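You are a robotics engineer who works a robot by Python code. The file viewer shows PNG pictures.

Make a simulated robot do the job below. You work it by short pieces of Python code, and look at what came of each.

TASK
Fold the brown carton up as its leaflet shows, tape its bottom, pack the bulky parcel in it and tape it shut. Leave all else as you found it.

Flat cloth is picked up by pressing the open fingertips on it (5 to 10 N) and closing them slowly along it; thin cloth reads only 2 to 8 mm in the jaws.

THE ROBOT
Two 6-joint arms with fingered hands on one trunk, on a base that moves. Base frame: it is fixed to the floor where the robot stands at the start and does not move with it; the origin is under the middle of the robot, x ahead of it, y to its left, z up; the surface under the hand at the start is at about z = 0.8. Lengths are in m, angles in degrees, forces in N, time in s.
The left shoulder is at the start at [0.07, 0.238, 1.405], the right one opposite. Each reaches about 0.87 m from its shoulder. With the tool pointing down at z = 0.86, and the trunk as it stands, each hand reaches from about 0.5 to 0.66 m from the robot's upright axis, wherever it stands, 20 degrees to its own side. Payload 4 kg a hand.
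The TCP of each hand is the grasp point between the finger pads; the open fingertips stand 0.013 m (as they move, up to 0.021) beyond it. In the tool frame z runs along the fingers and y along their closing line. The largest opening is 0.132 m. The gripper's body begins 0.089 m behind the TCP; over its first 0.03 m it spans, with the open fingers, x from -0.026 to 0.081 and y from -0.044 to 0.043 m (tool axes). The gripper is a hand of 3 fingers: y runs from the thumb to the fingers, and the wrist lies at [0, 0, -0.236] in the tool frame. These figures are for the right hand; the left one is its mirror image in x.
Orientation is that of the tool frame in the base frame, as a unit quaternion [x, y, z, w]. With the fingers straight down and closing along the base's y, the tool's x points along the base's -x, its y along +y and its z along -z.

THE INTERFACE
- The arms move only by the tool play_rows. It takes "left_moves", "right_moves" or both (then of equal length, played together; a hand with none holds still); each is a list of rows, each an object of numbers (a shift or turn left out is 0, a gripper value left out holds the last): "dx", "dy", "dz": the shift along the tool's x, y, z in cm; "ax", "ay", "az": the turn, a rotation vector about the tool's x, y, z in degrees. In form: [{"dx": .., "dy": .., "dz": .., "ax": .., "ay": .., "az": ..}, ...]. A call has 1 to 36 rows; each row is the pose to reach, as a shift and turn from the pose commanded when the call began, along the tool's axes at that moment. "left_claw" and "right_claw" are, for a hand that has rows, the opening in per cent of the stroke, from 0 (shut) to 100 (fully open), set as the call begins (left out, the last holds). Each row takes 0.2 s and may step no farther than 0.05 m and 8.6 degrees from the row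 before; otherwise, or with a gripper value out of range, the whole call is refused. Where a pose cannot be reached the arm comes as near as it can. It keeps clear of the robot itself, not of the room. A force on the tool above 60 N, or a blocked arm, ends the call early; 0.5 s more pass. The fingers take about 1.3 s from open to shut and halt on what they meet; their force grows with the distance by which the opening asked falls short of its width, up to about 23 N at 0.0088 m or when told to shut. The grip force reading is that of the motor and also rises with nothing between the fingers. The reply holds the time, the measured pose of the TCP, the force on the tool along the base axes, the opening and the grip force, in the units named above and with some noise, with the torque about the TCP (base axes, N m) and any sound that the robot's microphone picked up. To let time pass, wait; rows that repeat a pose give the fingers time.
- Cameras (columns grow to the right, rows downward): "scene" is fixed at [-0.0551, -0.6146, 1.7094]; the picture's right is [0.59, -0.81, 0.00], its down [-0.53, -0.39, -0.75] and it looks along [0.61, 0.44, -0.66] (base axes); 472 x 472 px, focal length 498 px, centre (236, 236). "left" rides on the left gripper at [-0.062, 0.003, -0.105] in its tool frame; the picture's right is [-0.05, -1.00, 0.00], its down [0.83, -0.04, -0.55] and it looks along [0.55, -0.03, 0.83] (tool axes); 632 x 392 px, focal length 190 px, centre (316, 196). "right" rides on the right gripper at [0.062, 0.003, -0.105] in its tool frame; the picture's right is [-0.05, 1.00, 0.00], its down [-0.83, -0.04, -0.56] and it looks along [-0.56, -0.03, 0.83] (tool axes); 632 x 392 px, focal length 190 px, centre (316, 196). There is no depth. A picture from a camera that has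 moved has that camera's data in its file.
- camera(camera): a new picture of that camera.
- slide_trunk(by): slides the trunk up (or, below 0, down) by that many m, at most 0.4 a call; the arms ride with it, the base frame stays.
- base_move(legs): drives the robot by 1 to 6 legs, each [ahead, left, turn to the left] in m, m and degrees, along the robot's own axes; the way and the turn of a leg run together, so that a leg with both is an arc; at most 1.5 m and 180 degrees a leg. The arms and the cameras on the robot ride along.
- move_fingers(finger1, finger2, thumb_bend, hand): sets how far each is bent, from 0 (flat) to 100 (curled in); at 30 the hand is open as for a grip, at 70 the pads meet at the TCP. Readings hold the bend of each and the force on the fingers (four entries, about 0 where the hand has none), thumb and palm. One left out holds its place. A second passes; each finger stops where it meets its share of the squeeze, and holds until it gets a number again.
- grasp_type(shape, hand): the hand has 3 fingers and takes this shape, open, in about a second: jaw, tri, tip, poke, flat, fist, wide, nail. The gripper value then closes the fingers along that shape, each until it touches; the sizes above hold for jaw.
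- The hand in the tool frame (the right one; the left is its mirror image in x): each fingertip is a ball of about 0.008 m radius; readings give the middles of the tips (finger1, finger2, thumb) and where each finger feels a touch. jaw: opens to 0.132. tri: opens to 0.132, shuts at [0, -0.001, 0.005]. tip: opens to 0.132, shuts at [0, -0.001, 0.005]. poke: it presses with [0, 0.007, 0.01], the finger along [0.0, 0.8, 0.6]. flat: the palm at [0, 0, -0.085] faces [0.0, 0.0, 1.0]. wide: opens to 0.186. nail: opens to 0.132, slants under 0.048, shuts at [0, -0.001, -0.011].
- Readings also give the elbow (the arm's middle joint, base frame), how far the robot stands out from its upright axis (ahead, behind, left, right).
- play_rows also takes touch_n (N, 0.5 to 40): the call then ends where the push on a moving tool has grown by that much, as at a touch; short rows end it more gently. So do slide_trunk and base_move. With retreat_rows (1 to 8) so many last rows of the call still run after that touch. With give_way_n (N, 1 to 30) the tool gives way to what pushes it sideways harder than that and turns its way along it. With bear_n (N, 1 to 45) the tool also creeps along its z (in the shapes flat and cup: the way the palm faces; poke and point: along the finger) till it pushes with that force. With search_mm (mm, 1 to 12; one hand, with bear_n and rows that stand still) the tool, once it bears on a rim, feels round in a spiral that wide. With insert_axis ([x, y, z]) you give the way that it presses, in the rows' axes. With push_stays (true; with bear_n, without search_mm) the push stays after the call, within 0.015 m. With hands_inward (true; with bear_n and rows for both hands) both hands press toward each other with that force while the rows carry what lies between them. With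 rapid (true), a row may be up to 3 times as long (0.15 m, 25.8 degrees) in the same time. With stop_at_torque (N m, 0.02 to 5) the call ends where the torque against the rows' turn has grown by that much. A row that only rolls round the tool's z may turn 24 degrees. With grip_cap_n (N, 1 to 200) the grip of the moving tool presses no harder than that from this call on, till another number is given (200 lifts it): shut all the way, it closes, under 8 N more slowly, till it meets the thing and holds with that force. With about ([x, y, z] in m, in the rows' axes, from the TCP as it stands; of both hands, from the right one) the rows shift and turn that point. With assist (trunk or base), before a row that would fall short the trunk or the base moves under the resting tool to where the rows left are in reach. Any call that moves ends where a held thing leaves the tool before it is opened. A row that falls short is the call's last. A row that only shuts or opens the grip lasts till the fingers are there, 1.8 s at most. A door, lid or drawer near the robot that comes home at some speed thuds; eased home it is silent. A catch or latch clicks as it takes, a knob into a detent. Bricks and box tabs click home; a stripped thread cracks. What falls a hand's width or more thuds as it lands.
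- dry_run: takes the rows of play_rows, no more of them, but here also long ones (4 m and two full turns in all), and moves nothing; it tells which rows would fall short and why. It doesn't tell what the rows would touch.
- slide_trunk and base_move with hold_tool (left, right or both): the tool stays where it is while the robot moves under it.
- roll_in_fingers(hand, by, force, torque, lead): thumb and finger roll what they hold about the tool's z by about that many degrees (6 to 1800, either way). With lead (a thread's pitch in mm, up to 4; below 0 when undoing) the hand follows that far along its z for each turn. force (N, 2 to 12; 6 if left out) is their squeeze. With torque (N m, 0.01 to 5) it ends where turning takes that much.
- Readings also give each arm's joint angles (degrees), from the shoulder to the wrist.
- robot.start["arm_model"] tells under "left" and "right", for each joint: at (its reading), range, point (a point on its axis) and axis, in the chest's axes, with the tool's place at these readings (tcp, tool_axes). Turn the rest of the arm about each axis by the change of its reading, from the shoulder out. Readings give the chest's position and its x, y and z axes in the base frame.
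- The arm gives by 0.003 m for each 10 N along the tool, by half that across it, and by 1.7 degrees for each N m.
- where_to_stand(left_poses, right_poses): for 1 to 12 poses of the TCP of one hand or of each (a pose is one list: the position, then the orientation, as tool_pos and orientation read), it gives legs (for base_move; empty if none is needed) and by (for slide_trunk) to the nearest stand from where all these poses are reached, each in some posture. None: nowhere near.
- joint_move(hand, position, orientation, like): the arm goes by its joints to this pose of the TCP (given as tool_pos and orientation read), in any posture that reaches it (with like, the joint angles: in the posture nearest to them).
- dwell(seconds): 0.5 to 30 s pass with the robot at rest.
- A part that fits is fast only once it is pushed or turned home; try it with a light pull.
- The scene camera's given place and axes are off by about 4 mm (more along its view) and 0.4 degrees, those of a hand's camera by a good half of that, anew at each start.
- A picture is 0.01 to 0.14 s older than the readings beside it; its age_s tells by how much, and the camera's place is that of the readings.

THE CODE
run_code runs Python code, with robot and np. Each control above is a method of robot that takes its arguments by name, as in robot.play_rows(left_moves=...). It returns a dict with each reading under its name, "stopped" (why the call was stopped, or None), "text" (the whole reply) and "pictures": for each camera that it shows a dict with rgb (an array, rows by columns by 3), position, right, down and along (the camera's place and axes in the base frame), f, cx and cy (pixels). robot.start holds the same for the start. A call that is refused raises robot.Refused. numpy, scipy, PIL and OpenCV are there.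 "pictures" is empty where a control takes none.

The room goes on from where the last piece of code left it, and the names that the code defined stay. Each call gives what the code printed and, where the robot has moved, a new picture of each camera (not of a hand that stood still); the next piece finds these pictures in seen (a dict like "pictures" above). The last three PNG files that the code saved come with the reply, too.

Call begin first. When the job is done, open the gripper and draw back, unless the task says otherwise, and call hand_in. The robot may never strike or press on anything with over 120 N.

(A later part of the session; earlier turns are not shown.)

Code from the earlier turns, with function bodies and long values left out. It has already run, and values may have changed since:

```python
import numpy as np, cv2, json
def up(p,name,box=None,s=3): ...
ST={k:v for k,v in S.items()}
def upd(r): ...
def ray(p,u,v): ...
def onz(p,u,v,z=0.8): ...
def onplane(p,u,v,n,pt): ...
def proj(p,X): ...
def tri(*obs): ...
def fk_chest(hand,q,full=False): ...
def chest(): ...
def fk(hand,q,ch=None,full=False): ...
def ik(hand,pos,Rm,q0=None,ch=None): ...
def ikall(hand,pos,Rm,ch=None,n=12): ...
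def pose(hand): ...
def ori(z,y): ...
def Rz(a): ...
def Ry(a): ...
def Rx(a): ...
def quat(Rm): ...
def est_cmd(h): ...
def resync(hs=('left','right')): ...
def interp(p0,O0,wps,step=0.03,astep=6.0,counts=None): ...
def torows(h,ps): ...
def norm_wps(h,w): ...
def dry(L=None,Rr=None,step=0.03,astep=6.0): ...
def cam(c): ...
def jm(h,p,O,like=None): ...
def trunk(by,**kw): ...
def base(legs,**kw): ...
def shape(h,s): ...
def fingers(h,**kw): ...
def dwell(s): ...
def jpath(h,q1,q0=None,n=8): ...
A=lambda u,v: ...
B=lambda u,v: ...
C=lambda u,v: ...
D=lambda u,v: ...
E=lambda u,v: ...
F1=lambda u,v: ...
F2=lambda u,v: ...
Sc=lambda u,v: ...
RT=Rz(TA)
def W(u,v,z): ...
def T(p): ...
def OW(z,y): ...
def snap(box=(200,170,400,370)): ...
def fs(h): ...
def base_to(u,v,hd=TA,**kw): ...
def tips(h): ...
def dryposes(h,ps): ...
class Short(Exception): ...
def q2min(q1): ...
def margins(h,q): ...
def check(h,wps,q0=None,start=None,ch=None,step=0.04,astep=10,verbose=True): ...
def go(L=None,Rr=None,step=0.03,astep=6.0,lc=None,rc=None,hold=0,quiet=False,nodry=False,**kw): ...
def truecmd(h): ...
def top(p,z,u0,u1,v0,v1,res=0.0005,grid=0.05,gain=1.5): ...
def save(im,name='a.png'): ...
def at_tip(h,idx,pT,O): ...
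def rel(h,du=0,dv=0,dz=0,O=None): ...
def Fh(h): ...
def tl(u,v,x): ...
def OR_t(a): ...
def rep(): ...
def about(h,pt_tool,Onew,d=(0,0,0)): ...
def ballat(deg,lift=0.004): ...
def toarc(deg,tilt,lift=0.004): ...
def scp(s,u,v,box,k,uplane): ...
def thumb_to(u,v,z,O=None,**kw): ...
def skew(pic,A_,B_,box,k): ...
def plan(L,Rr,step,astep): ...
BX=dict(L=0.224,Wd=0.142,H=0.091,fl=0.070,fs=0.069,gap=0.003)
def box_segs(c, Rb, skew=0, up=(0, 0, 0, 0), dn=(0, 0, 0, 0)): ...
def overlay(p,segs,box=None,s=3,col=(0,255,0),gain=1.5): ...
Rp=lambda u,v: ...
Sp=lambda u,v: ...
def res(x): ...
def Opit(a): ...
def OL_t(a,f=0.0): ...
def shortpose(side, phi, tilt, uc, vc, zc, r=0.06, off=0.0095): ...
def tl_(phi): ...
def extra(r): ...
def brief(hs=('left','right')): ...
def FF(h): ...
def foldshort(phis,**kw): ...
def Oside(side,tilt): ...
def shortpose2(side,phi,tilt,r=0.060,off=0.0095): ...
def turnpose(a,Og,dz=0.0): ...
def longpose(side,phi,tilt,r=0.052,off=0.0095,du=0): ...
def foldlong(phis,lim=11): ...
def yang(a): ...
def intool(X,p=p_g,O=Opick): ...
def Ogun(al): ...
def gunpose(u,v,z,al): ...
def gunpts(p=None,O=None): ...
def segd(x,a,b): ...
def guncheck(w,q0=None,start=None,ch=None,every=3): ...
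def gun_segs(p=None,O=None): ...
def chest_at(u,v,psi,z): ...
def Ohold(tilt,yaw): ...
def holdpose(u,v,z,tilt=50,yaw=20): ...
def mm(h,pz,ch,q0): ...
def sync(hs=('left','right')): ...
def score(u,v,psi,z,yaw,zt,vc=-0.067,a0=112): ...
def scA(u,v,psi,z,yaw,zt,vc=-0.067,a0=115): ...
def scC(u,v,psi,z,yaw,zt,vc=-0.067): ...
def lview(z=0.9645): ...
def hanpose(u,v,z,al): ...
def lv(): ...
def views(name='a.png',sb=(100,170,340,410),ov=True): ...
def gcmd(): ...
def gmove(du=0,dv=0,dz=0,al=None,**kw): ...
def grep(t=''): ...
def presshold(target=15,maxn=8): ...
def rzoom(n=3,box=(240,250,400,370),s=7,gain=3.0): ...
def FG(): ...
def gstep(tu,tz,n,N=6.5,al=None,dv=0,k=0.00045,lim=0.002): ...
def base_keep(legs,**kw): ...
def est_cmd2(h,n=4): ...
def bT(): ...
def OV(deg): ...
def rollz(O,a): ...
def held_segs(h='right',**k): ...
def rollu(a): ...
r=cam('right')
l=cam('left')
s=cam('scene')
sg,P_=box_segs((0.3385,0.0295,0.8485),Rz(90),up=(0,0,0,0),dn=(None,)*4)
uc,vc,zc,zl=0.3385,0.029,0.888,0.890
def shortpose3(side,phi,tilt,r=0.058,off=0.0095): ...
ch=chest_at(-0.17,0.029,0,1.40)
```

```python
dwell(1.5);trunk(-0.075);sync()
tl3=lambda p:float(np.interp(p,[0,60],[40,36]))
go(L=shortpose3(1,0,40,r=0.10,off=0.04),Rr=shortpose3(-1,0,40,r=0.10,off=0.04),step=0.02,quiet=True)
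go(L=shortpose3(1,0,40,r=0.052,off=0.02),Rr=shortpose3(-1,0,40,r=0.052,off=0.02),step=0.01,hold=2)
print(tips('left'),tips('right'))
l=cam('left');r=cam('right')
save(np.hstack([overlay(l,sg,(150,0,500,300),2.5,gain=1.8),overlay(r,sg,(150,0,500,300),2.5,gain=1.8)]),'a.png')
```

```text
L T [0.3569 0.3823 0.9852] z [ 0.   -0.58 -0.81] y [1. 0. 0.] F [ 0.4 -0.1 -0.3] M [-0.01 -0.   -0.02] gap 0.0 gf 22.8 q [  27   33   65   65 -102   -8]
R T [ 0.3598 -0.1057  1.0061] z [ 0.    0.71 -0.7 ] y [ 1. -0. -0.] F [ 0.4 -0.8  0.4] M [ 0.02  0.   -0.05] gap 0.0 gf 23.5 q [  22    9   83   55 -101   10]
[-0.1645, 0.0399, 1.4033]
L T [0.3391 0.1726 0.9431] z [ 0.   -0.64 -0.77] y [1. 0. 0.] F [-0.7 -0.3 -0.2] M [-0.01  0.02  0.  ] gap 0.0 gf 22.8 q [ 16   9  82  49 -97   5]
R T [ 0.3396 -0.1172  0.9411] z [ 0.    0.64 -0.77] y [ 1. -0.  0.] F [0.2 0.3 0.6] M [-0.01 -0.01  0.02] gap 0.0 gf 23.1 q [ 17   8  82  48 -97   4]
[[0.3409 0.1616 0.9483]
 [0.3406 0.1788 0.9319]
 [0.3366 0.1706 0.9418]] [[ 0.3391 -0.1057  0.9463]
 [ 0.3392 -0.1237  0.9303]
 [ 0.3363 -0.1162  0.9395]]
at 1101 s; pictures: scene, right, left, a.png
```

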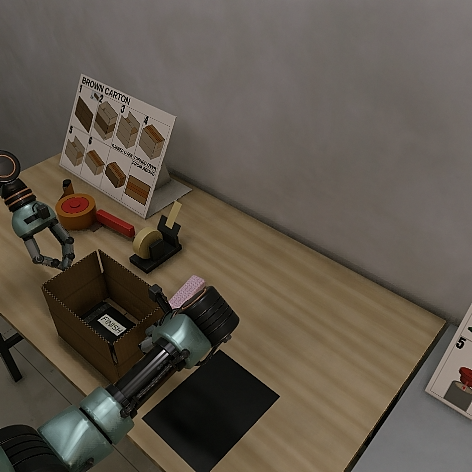

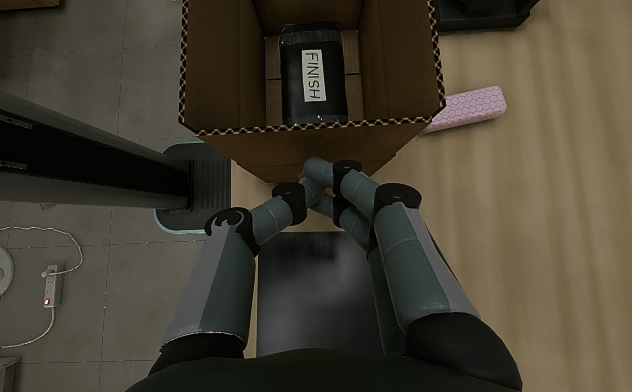

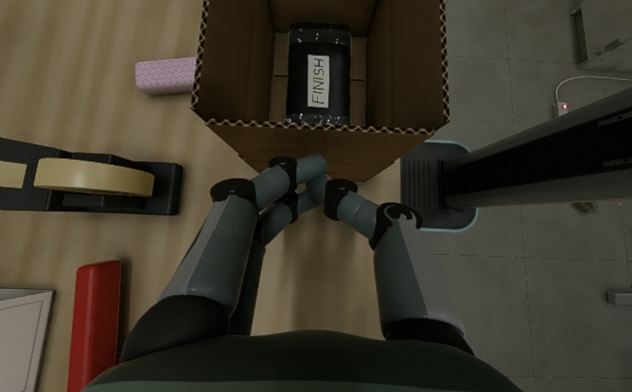

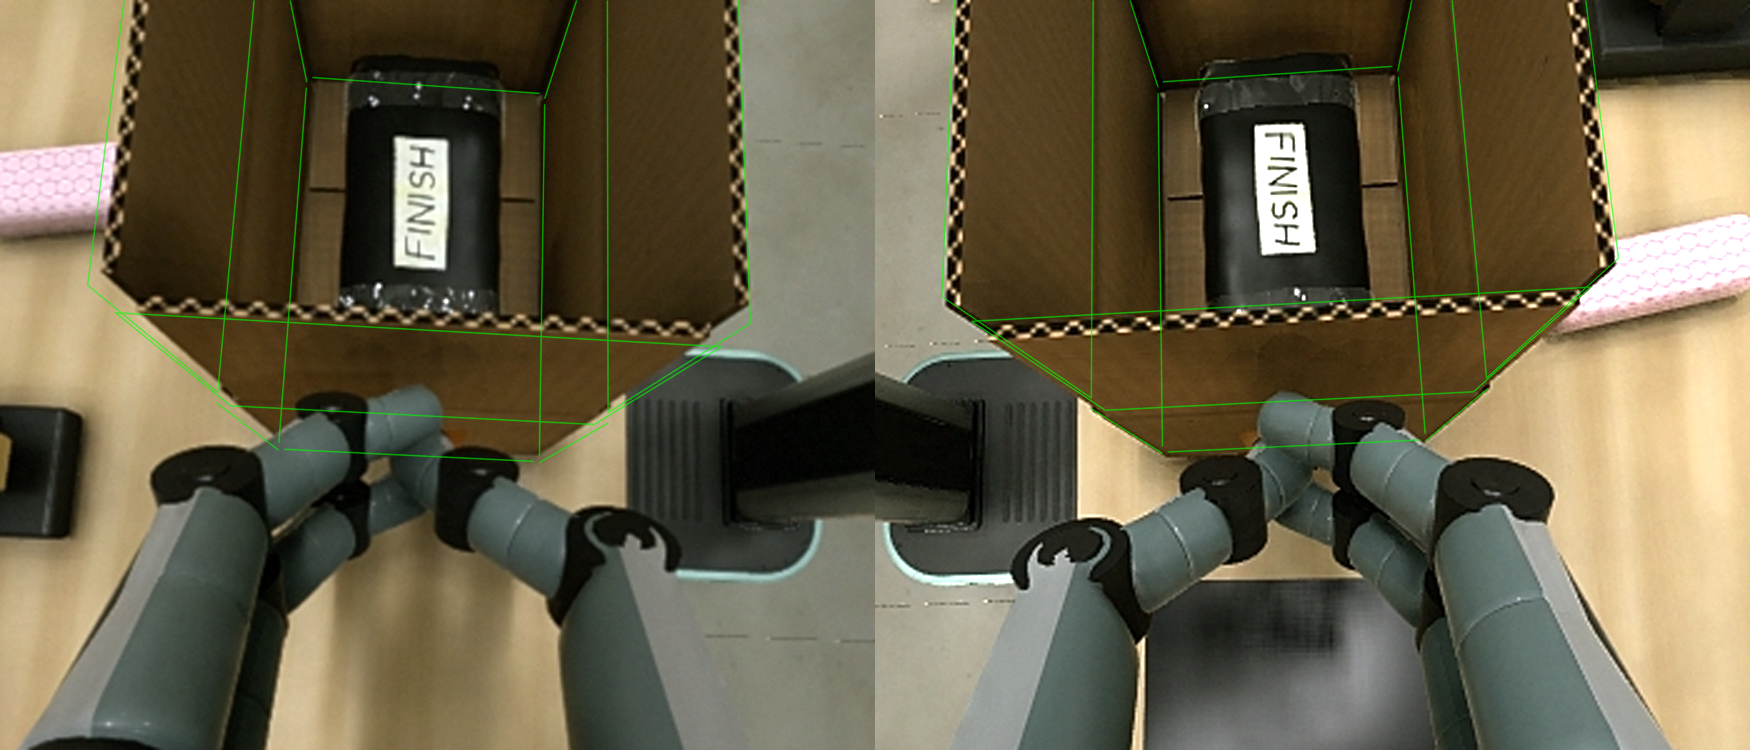

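```python
uc,vc=0.3378,0.0278
r3=lambda p:float(np.interp(p,[30,80],[0.052,0.064]))
def foldshort3(phis,lim=9):
    for p in phis:
        go(L=shortpose3(1,p,tl3(p),r=r3(p)),Rr=shortpose3(-1,p,tl3(p),r=r3(p)),step=0.004,hold=3,quiet=True)
        print(p,Fh('left').round(1),Fh('right').round(1))
        if max(np.linalg.norm(Fh('left')),np.linalg.norm(Fh('right')))>lim: break
foldshort3([0,10,20,32,45,60,75,88,97,103])
```

```text
0 [-0.1  1.4 -0.7] [ 0.1  0.4 -0.3]
10 [-0.5  2.5 -0.2] [-0.2 -2.7 -0.2]
20 [0.3 3.6 0.3] [ 0.2 -3.   0.1]
32 [-0.6  4.2  0.1] [ 0.6 -3.6 -0.6]
45 [-0.1  2.7  2.2] [ 0.1 -2.9  1.6]
60 [0.6 3.8 3. ] [ 1.  -4.9  2.5]
75 [-1.1  2.2  2.5] [ 0.6 -3.2  2.7]
88 [-0.1  1.8  2.4] [ 0.  -1.3  2.7]
97 [-0.2  1.2  2.5] [-0.4 -1.   2. ]
103 [-0.1  0.4  2.4] [-0.1 -0.1  3. ]
at 1115 s; pictures: scene, right, left
```

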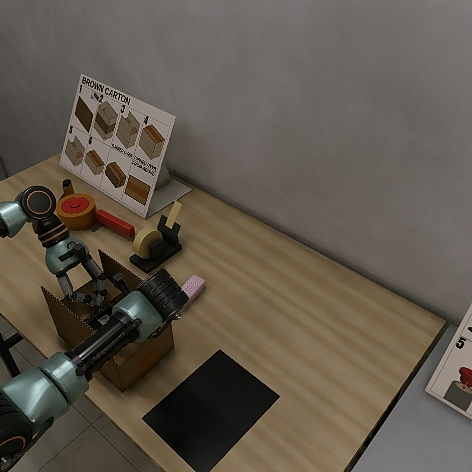

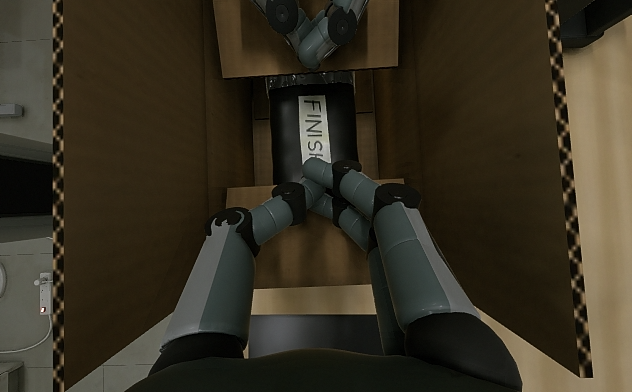

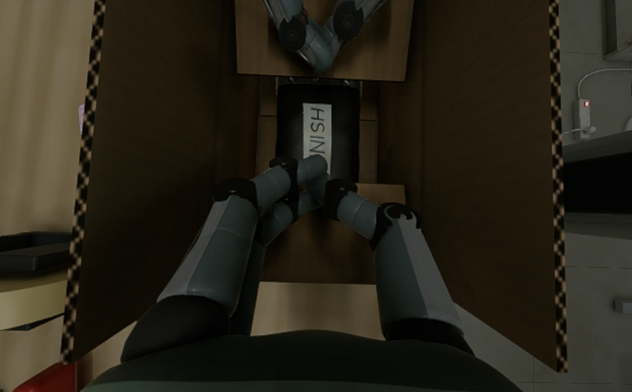

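```python
foldshort3([107,110,113,116,119],lim=5.5)
dwell(2)
foldshort3([100,88,75,60])
go(L=rel('left',0,0.01,0.04),Rr=rel('right',0,-0.01,0.04),step=0.01,hold=2)
l=cam('left');r=cam('right')
sg,P_=box_segs((uc,vc,0.8475),Rz(90),up=(80,80,0,0),dn=(None,)*4)
save(np.hstack([overlay(l,sg,(130,0,520,340),2.3,gain=1.8),overlay(r,sg,(130,0,520,340),2.3,gain=1.8)]),'a.png')
```

```text
107 [-1.4 -0.4  2.4] [1.  0.2 2.4]
110 [ 0.3 -0.1  1.7] [-0.3  0.2  1.9]
113 [-0.8 -0.2  2.7] [-0.3  0.3  2.2]
116 [-0.5 -0.   1.9] [-0.   0.2  2.8]
119 [-1.3 -1.5  6.7] [0.2 0.3 8. ]
100 [ 0.7 -1.   0.5] [0.1 0.6 1.1]
88 [0.4 0.9 0.4] [-0.7 -0.3 -0.3]
75 [ 0.   0.7 -0.5] [ 0.6  1.1 -1.5]
60 [-0.5  0.1  0. ] [-0.3 -0.5 -0.5]
L T [0.3384 0.1062 0.9699] z [-0.   -0.59 -0.81] y [ 1. -0. -0.] F [0.4 0.7 0.6] M [-0.02 -0.    0.01] gap 0.0 gf 23.3 q [  17   -2   88   34 -102    9]
R T [ 0.3395 -0.0521  0.9697] z [ 0.    0.59 -0.81] y [ 1.   -0.01  0.  ] F [ 0.4 -0.2 -0.4] M [ 0.01 -0.03 -0.02] gap 0.0 gf 22.7 q [  17   -4   88   33 -102    9]
at 1130 s; pictures: scene, right, left, a.png
```

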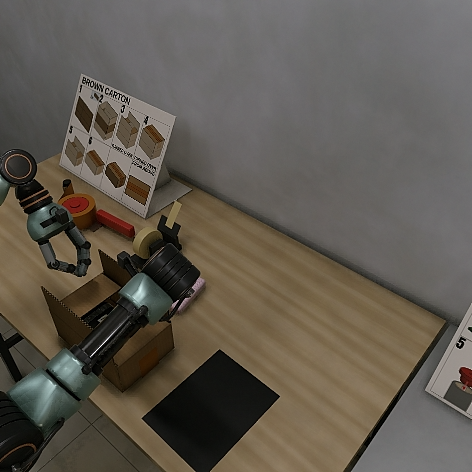

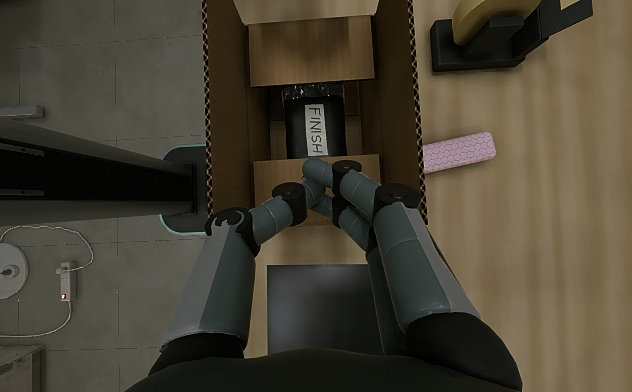

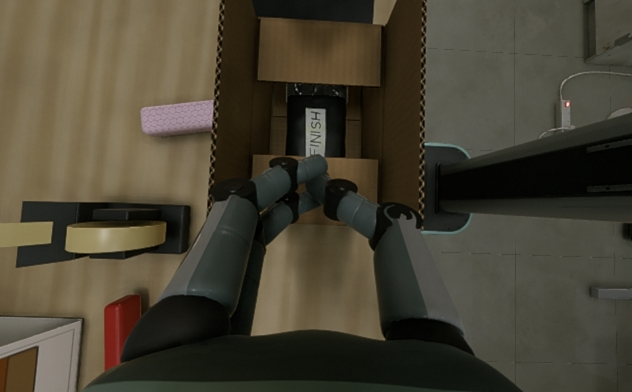

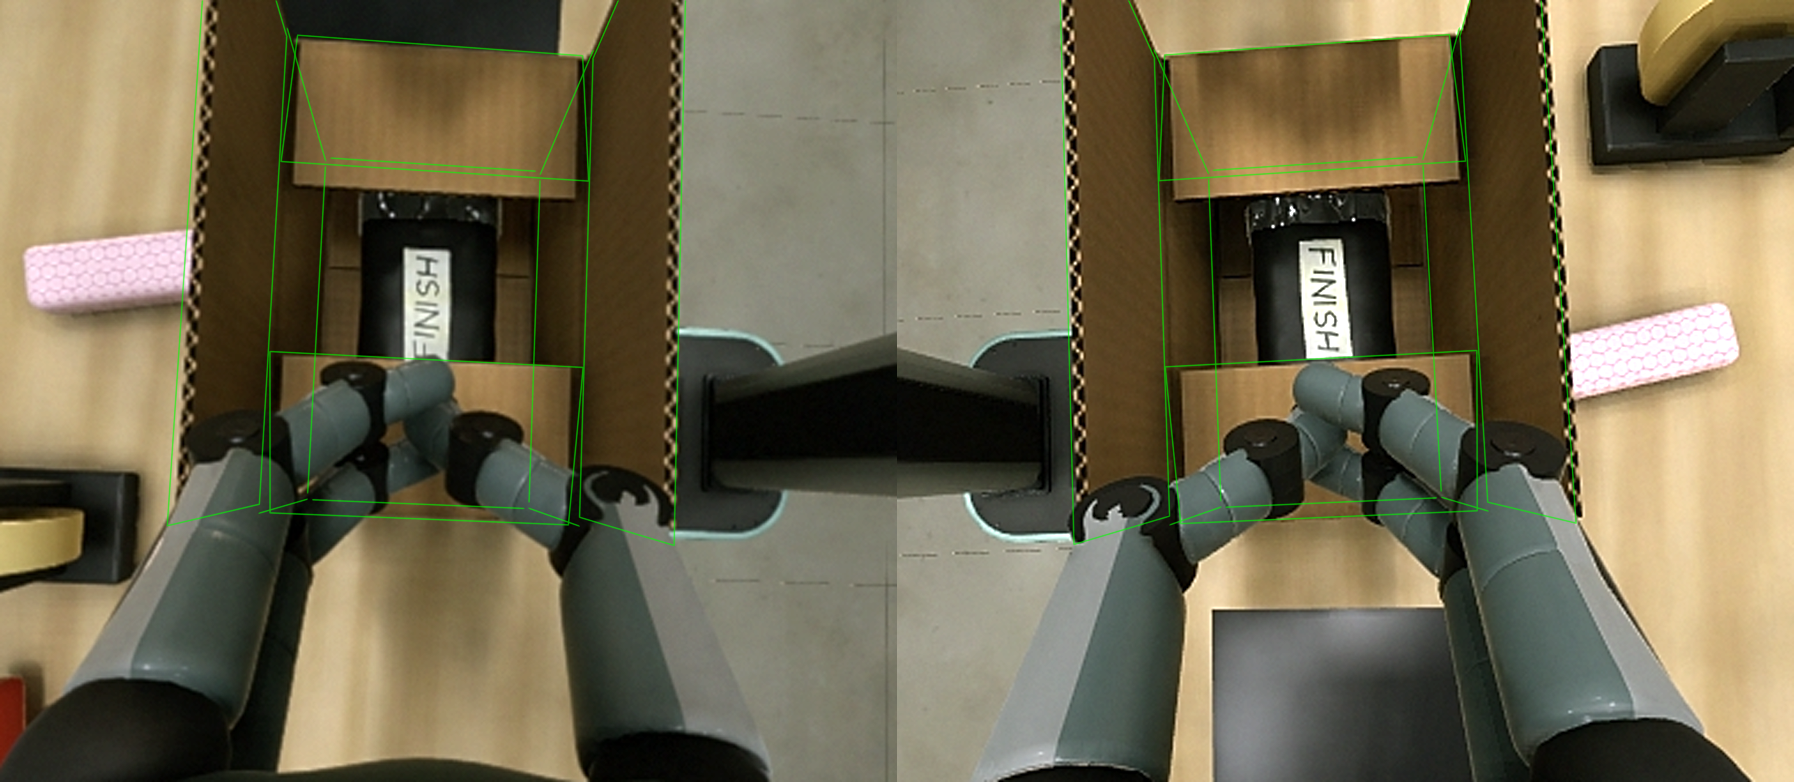

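```python
ur,vr=bT()
go(L=(W(0.37,0.22,1.03),Oside(1,25)),Rr=[rel('right',0,-0.06,0.06),(W(ur+0.53,vr-0.30,1.10),OW([0.5,0.3,-0.8],[1,0,0.5]))],lc=35,step=0.02,quiet=True)
base_to(-0.15,-0.19);sync()
Og=Oside(1,10)
c_a=np.array([0.3378,0.0278,0]);c_b=np.array([0.33,0.0,0]);c_c=np.array([0.3525,-0.063,0])
def tpose(c,a,dz=0.0): return (W(*(c+Rz(a)@np.array([0.0712,0,0.938+dz]))),Rz(a)@Og)
wt2=[tpose(c_a+(c_b-c_a)*min(a,45)/45,a,0.001) for a in range(0,91,10)]+[tpose(c_c,90,0.001)]
check('left',[tpose(c_a,0,0.06),tpose(c_a,0)]+wt2)
go(L=tpose(c_a,0,0.06),step=0.015,hold=2)
l=cam('left');save(overlay(l,sg,(130,0,520,392),2.2,gain=1.6),'a.png')
```

```text
L T [0.3899 0.0123 1.0303] z [ 0.01 -0.42 -0.91] y [1.   0.01 0.  ] F [ 0.8 -0.1  0.2] M [-0.02  0.02  0.01] gap 0.0458 gf 0.1 q [  27    9   89   36 -113   11]
R T [ 0.3837 -0.4853  1.0997] z [ 0.5   0.31 -0.81] y [ 0.85 -0.02  0.52] F [ 0.4 -0.2 -0.1] M [0.01 0.01 0.05] gap 0.0 gf 22.6 q [  7  42 117  55 -80  18]
[-0.1638, -0.1696, -4.7]
base T [-0.1484 -0.1832  0.    ]
left end q [ 10.  -9.  99.  -9. -99.  88.] err 0.00 jump 12 min|q6| 99 {'body': 0, 'q6': 2}
L T [0.4075 0.0281 0.9975] z [-0.   -0.17 -0.99] y [ 1. -0. -0.] F [0.3 0.1 0.2] M [ 0.    0.   -0.02] gap 0.0458 gf 0.0 q [  29    2   83   12 -112    4]
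at 1138 s; pictures: scene, right, left, a.png
```

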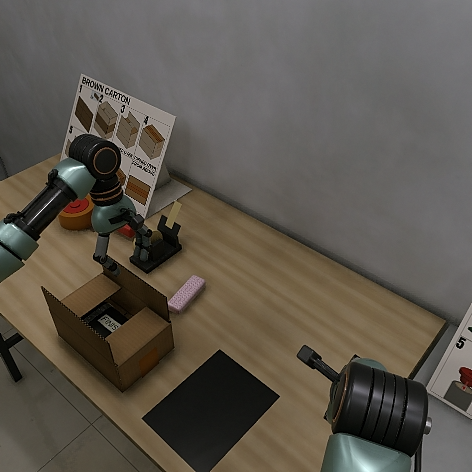

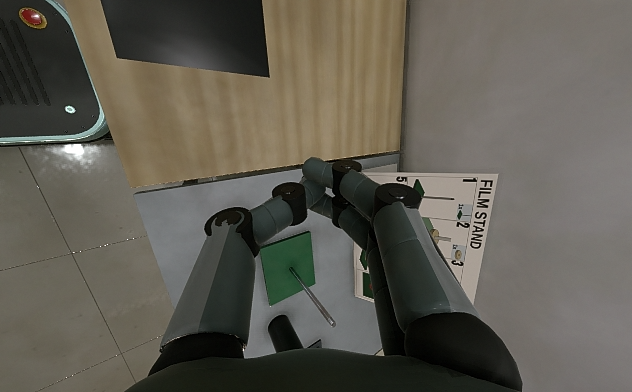

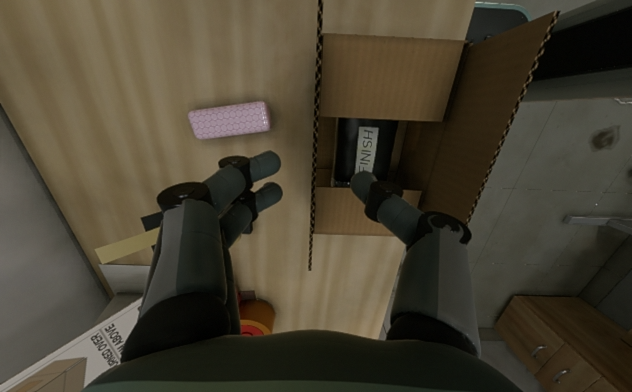

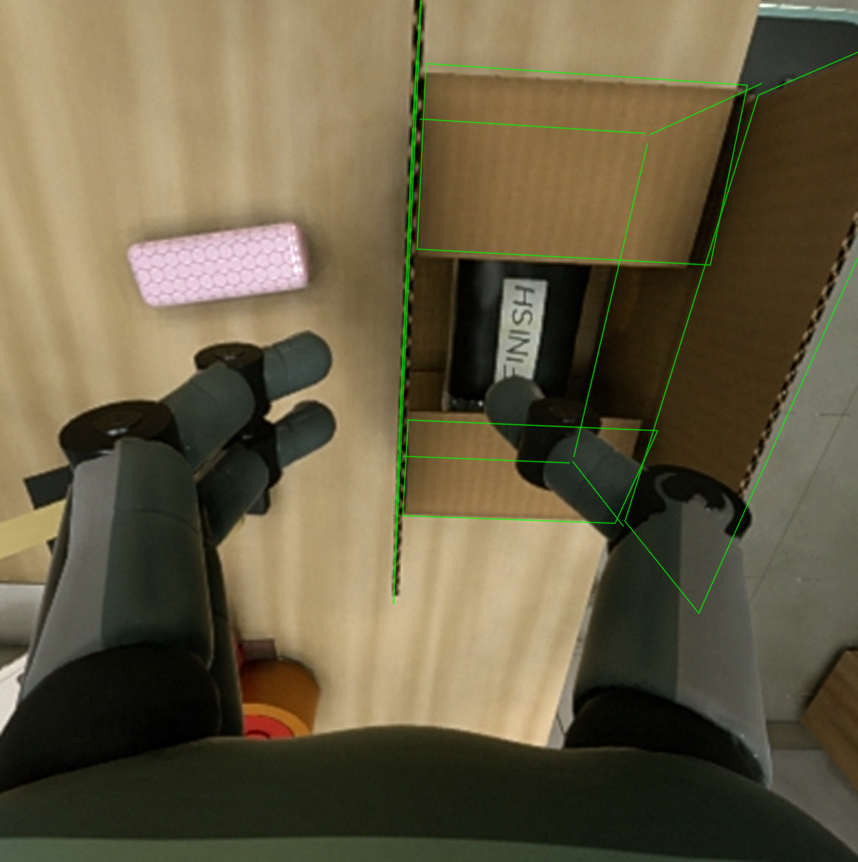

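```python
base([[0,-0.022,0]],hold_tool='left');sync()
go(L=tpose(c_a,0),step=0.008,touch_n=2.5);sync()
go(L=rel('left'),lc=0,hold=8,grip_cap_n=20);fs('left')
go(L=wt2[:6],step=0.006,astep=2.5,hold=2)
s=cam('scene')
sg,P_=box_segs((0.33,0.0,0.8475),Rz(140),up=(90,90,0,0),dn=(None,)*4)
save(overlay(s,sg,(0,200,252,452),3.4),'a.png')
```

```text
L T [0.4094 0.0283 0.9966] z [-0.   -0.17 -0.99] y [ 1. -0. -0.] F [-0.2 -0.   0.3] M [-0.06  0.01  0.  ] gap 0.0458 gf 0.1 q [  30    5   83   15 -112    3]
R T [ 0.3831 -0.5037  1.1014] z [ 0.51  0.31 -0.81] y [ 0.85 -0.03  0.52] F [ 0.1  0.3 -0.1] M [-0.02 -0.    0.03] gap 0.0 gf 23.4 q [  7  42 117  55 -80  18]
[-0.1698, -0.1909, -4.6]
L T [0.4086 0.0298 0.9371] z [-0.   -0.17 -0.99] y [ 1. -0. -0.] F [-0.2  0.3 -0.2] M [ 0.   -0.01  0.  ] gap 0.0458 gf 0.2 q [  27    5   75   14 -102    1]
L T [0.4089 0.0297 0.9369] z [-0.   -0.17 -0.99] y [ 1.  0. -0.] F [ 1.  -1.  -0.2] M [ 0.01 -0.05  0.07] gap 0.0007 gf 20.5 q [  27    5   76   14 -102    1]
left jaw tips [[-0.0116, 0.0073, 0.0045], [0.0123, 0.0082, 0.0042], [0.0001, -0.0072, 0.0035]] bend [70.0, 70.0, 71.0] ff [10.7, 7.0, 0.1, 0.0, 17.0, 0.0] gap 0.0007
L T [0.3769 0.0523 0.9387] z [ 0.14 -0.11 -0.98] y [0.65 0.76 0.  ] F [-0.1  1.3 -1.7] M [ 0.04 -0.03 -0.07] gap 0.0004 gf 20.0 q [  15    8   92   14 -100   51]
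at 1152 s; pictures: scene, right, left, a.png
```

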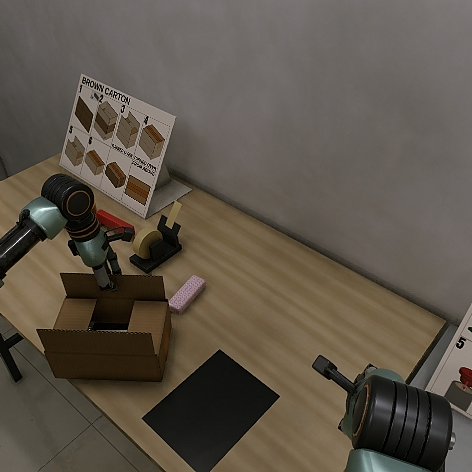

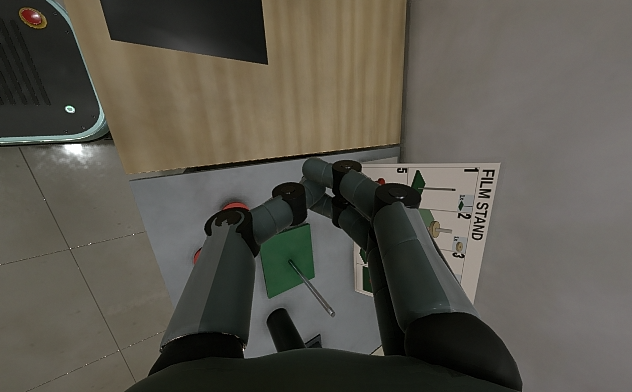

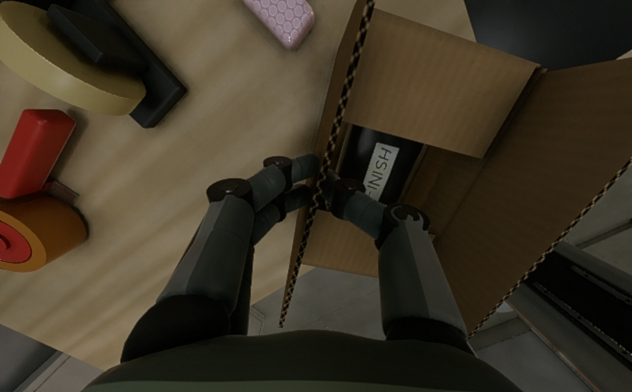

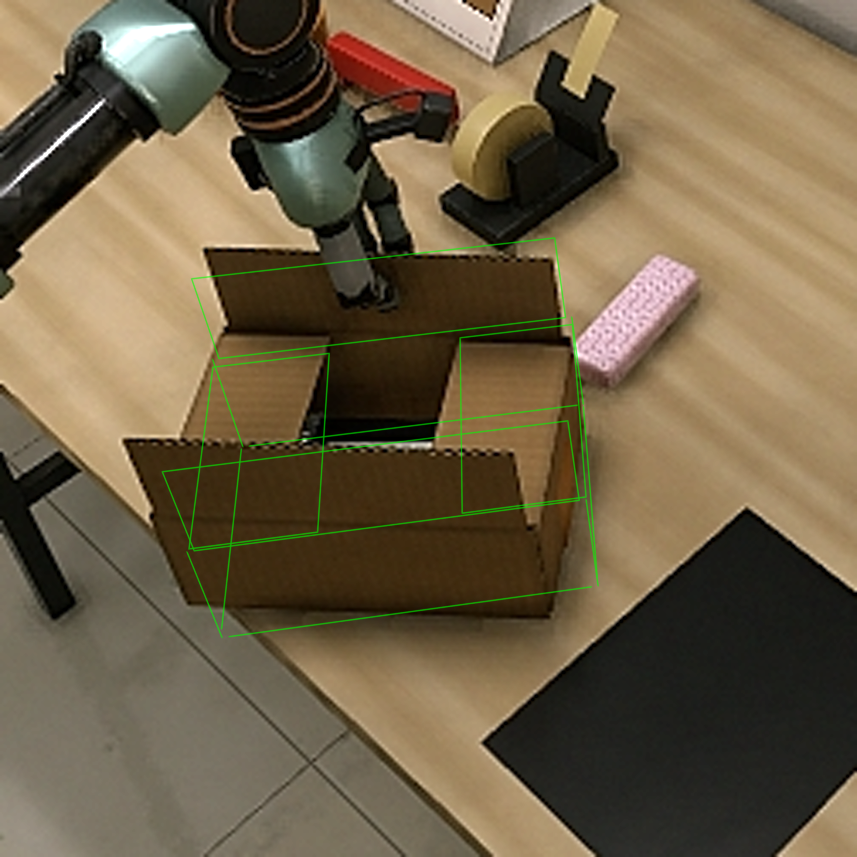

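```python
def tpose2(c,a,ah,dz=0.001): return (W(*(c+Rz(a)@np.array([0.0712,0,0.938+dz]))),Rz(ah)@Og)
w=[tpose2(c_b+[0.005,0,0],a,a+10) for a in (50,60,70,80,90)]
go(L=w,step=0.006,astep=2.5,hold=2)
go(L=[tpose2(c_c,90,94)],step=0.005,astep=1,hold=2)
s=cam('scene');l=cam('left')
sg,P_=box_segs((0.3525,-0.063,0.8475),Rz(0),up=(90,90,0,0),dn=(None,)*4)
save(np.hstack([overlay(s,sg,(20,220,252,452),3.38)[:784],overlay(l,sg,(130,0,560,392),2,gain=1.6)]),'a.png')
```

```text
L T [0.3344 0.0701 0.9404] z [ 0.17  0.03 -0.98] y [-0.17  0.99  0.  ] F [-0.2 -0.7 -2.7] M [ 0.05 -0.04 -0.07] gap 0.0004 gf 20.3 q [   6    6  104    4 -101  101]
L T [0.3526 0.0062 0.9395] z [ 0.17  0.01 -0.98] y [-0.07  1.    0.  ] F [-0.7  0.2 -1. ] M [ 0.03 -0.05  0.01] gap 0.0003 gf 20.3 q [  10   -6  100   -7 -100   93]
at 1160 s; pictures: scene, left, a.png
```

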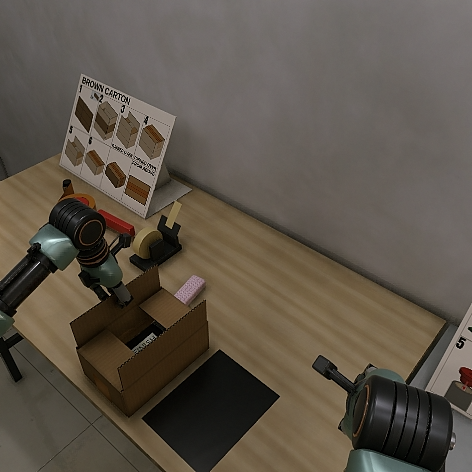

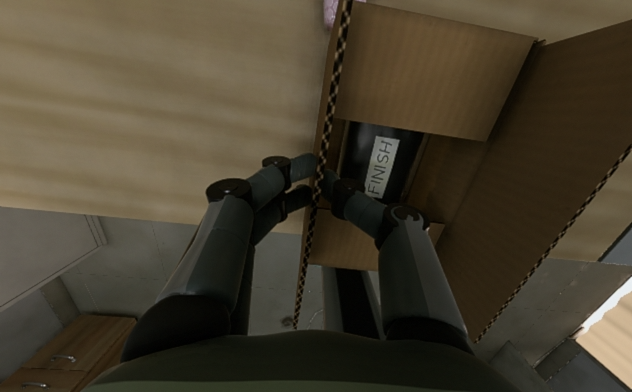

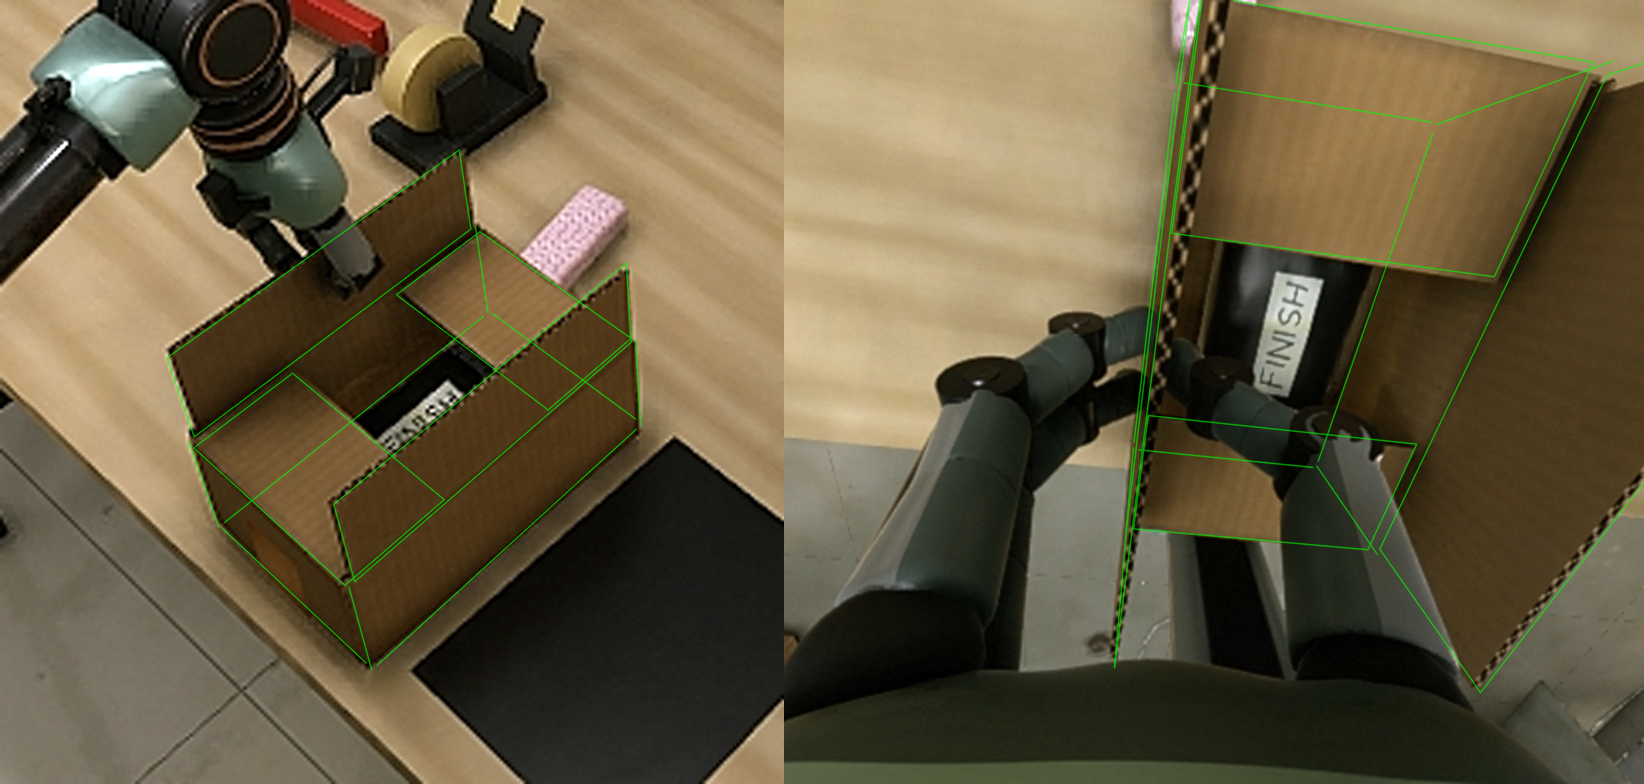

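```python
go(L=rel('left'),lc=30,hold=7,quiet=True,grip_cap_n=200)
go(L=[rel('left',0,0,0.045),(W(0.36,0.01,1.02),OW([0.35,-0.15,-0.92],[0,1,0]))],step=0.01,hold=2)
l=cam('left');s=cam('scene')
save(np.hstack([top(l,0.8895,0.2,0.5,-0.2,0.08,res=0.0004),top(l,0.9645,0.2,0.5,-0.2,0.08,res=0.0004)]),'a.png')
```

```text
L T [0.3593 0.0085 1.0214] z [ 0.36 -0.15 -0.92] y [ 0.06  0.99 -0.14] F [ 0.4 -0.3  0.2] M [-0.    0.01  0.01] gap 0.0395 gf 0.1 q [   8    3  116   12 -102   93]
at 1166 s; pictures: scene, left, a.png
```

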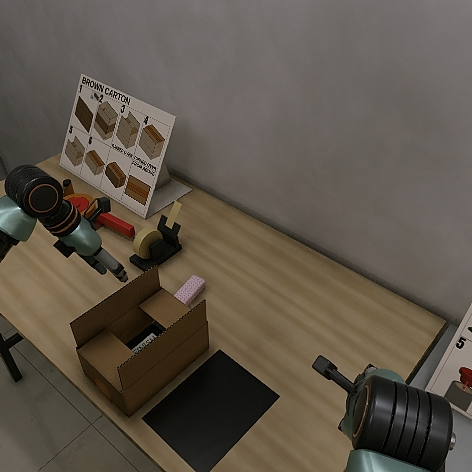

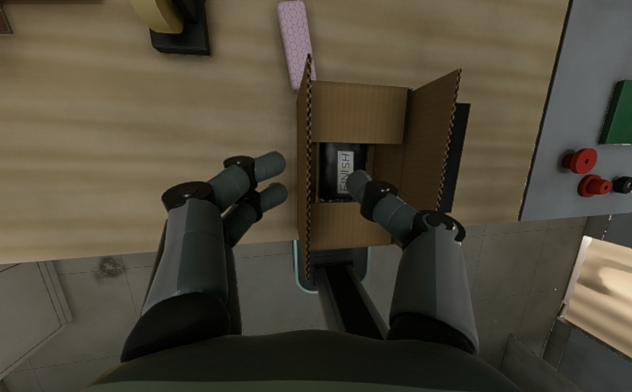

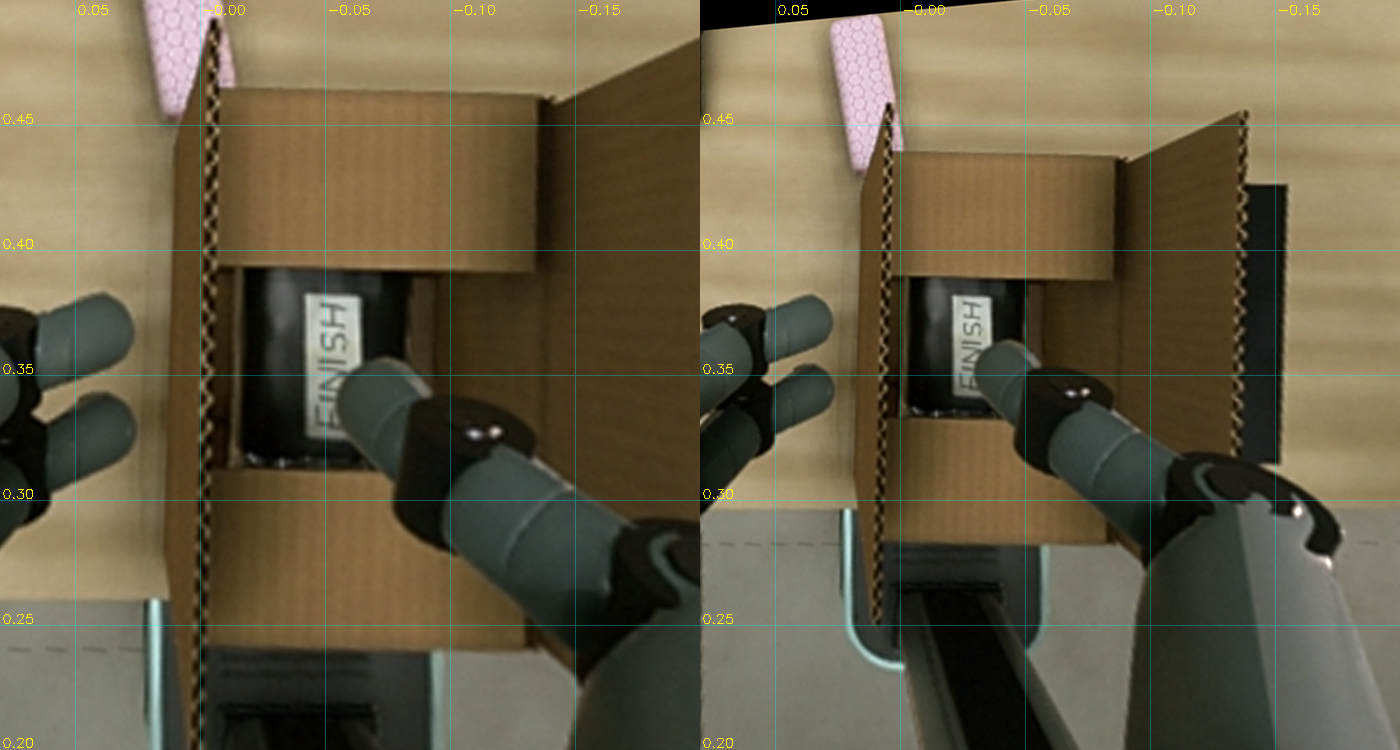

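```python
uc,vc,zl=0.3525,-0.064,0.890
ur,vr=bT()
go(L=(W(0.37,0.02,1.05),OL_t(45)),Rr=(W(0.37,-0.41,1.05),OR_t(45)),lc=0,rc=0,step=0.02,quiet=True)
base_to(-0.18,-0.064);sync()
for z in (1.40,1.35,1.30):
  ch=chest_at(*bT(),0,z)
  for side,h in((1,'left'),(-1,'right')): check(h,[longpose(side,0,45,off=0.04)]+[longpose(side,p,t) for p,t in((0,45),(45,43),(90,41))],ch=ch)
fs('left');fs('right')
```

```text
L T [0.3435 0.163  1.0492] z [ 0.01 -0.71 -0.7 ] y [ 0.    0.7  -0.71] F [-0.6 -0.6  0.1] M [-0.04  0.02 -0.01] gap 0.0003 gf 22.9 q [  22   24   86   70 -104  102]
R T [ 0.3416 -0.2645  1.0502] z [ 0.    0.7  -0.71] y [-0.    0.71  0.7 ] F [0.3 0.  0.7] M [-0.03 -0.01  0.  ] gap 0.0 gf 22.8 q [  22   22   88   69 -104  -76]
[-0.1811, -0.0447, -4.8]
base T [-0.1765 -0.0603  0.    ]
left end q [ 21.  -8.  67.  34. -87.  92.] err 0.00 jump 6 min|q6| 87 {'body': 2, 'q6': 12}
right end q [ 21.  -7.  67.  35. -88. -89.] err 0.00 jump 5 min|q6| 88 {'body': 3, 'q6': 12}
left end q [ 21.  -9.  77.  33. -95.  97.] err 0.00 jump 6 min|q6| 95 {'body': 1, 'q6': 8}
right end q [ 21.  -8.  77.  34. -95. -83.] err 0.00 jump 5 min|q6| 95 {'body': 2, 'q6': 8}
left end q [  22.  -10.   84.   33. -102.  102.] err 0.00 jump 12 min|q6| 99 {'body': 0, 'q6': 4}
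right end q [  22.   -8.   84.   34. -102.  -78.] err 0.00 jump 11 min|q6| 99 {'body': 2, 'q6': 4}
left jaw tips [[-0.0124, 0.0035, 0.0031], [0.0115, 0.0012, 0.0046], [-0.0001, -0.0007, 0.0017]] bend [72.0, 72.0, 70.0] ff [0.0, 0.1, 0.0, 0.0, 0.0, 0.1] gap 0.0003
right jaw tips [[0.0122, -0.0003, 0.0025], [-0.0117, -0.0006, 0.0029], [0.0002, -0.0026, 0.0009]] bend [74.0, 74.0, 73.0] ff [0.0, 0.0, 0.0, 0.1, 0.0, 0.0] gap 0.0
at 1173 s; pictures: scene, right, left
```

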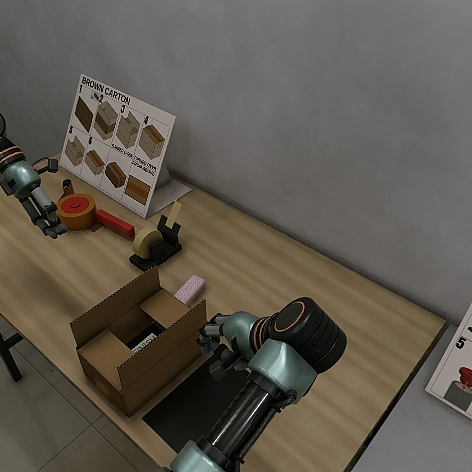

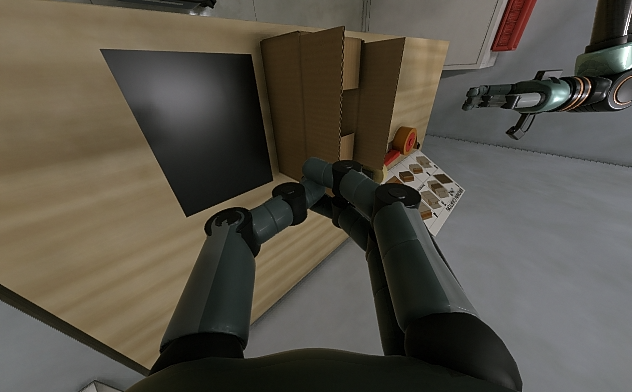

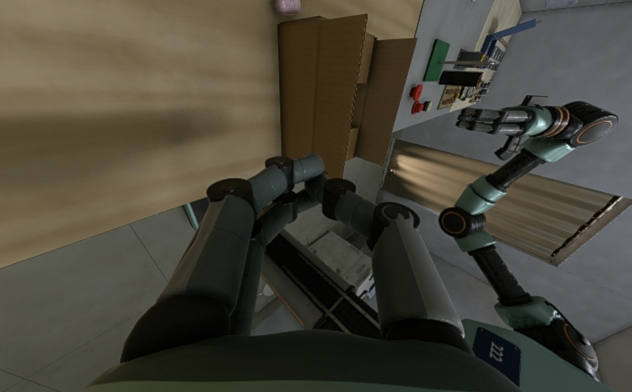

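```python
go(L=[(longpose(1,0,45,off=0.04)[0]+[0,0,0.05],OL_t(45)),longpose(1,0,45,off=0.02)],Rr=[(longpose(-1,0,45,off=0.04)[0]+[0,0,0.05],OR_t(45)),longpose(-1,0,45,off=0.02)],step=0.015,quiet=True)
def foldlong(phis,lim=11):
    for p in phis:
        tl=np.interp(p,[0,90],[45,42.5])
        go(L=longpose(1,p,tl),Rr=longpose(-1,p,tl),step=0.004,hold=3,quiet=True)
        print(p,Fh('left').round(1),Fh('right').round(1))
        if max(np.linalg.norm(Fh('left')),np.linalg.norm(Fh('right')))>lim: break
foldlong([0,10,20,30,40,50,60,70,78,84,88])
print(tips('left'),tips('right'))
```

```text
0 [ 0.   0.7 -0.3] [ 0.7 -2.   0.5]
10 [-0.5  4.3  0.7] [ 0.1 -3.8 -0.7]
20 [-1.6  6.6  0.6] [ 1.5 -5.7 -1.2]
30 [-0.3  8.8  0.7] [ 1.7 -7.9  1.1]
40 [-1.4  8.1  3.4] [ 0.6 -6.9  2.1]
50 [-0.   7.1  3.4] [ 0.5 -6.1  2.5]
60 [-0.   4.8  3.6] [ 0.4 -5.6  3.7]
70 [-1.1  4.4  4.3] [-0.  -4.   3.7]
78 [-0.1  4.   4.3] [-0.9 -1.9  3.2]
84 [-1.3  2.9  8.6] [ 0.  -2.7  3.9]
88 [-2.   3.8 10.7] [-0.9 -1.5  3.4]
[[ 0.3656 -0.0396  0.9051]
 [ 0.341  -0.0405  0.9049]
 [ 0.3531 -0.0393  0.907 ]] [[ 0.3398 -0.0821  0.9045]
 [ 0.3631 -0.0823  0.9039]
 [ 0.3519 -0.0873  0.904 ]]
at 1196 s; pictures: scene, right, left
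```

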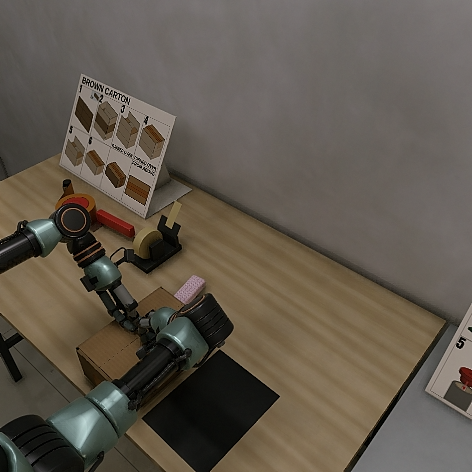

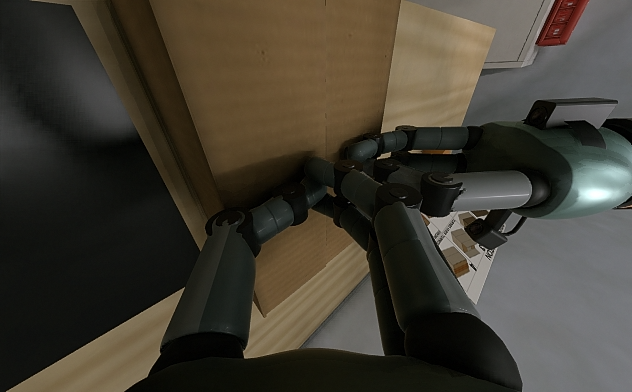

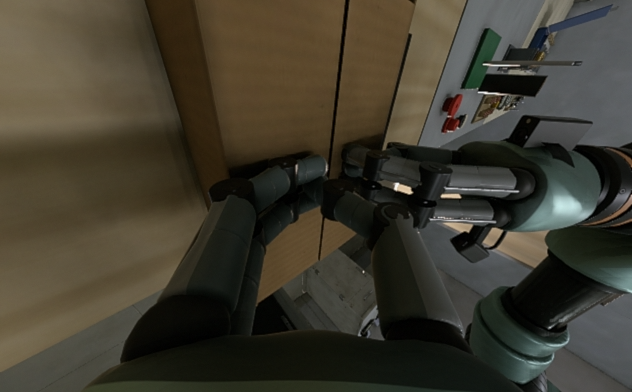

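```python
for k in range(4):
    go(Rr=rel('right',0,0,-0.0015),step=0.002,hold=3,quiet=True)
    print(Fh('left').round(1),Fh('right').round(1),tips('left')[0],tips('right')[2])
    if Fh('right')[2]>9:break
a1=cam('left');a1r=cam('right')
dwell(8);print('after',Fh('left').round(1),Fh('right').round(1))
foldlong([84,76,68,60,52,44,30])
a2=cam('right');a3=cam('left')
sg,_=box_segs([uc,vc,0.8475],Rz(-1.4),up=(None,None,66,66),dn=(None,)*4)
save(np.hstack([overlay(a1,[],(130,0,500,392),2),overlay(a3,sg,(130,0,500,392),2)]),'a.png')
```

```text
[-1.2  3.4  9. ] [1.1 0.2 2.9] [ 0.3657 -0.0398  0.905 ] [ 0.3502 -0.0844  0.9043]
[-0.5  4.1  9.1] [-0.4 -0.6  6.2] [ 0.3657 -0.0401  0.905 ] [ 0.3508 -0.0851  0.903 ]
[1.  3.5 9.4] [-0.1 -1.   9.2] [ 0.3657 -0.0401  0.905 ] [ 0.3507 -0.0853  0.9032]
after [0.3 4.6 9.1] [-0.5  0.3  9.6]
84 [1.3 0.3 2.9] [-0.4  0.8  3.4]
76 [1.1 0.9 0.8] [ 0.7 -0.6  2.2]
68 [-0.2  0.6  0.9] [ 0.2 -0.5  0. ]
60 [ 0.5 -0.8 -0.4] [0.4 0.3 0.4]
52 [-0.1 -0.2 -0.2] [0.7 0.5 0. ]
44 [ 0.6 -0.7  0.3] [-0.2  0.4  0.9]
30 [ 0.4 -0.4  0.2] [0.9 0.2 0. ]
at 1222 s; pictures: scene, right, left, a.png
```

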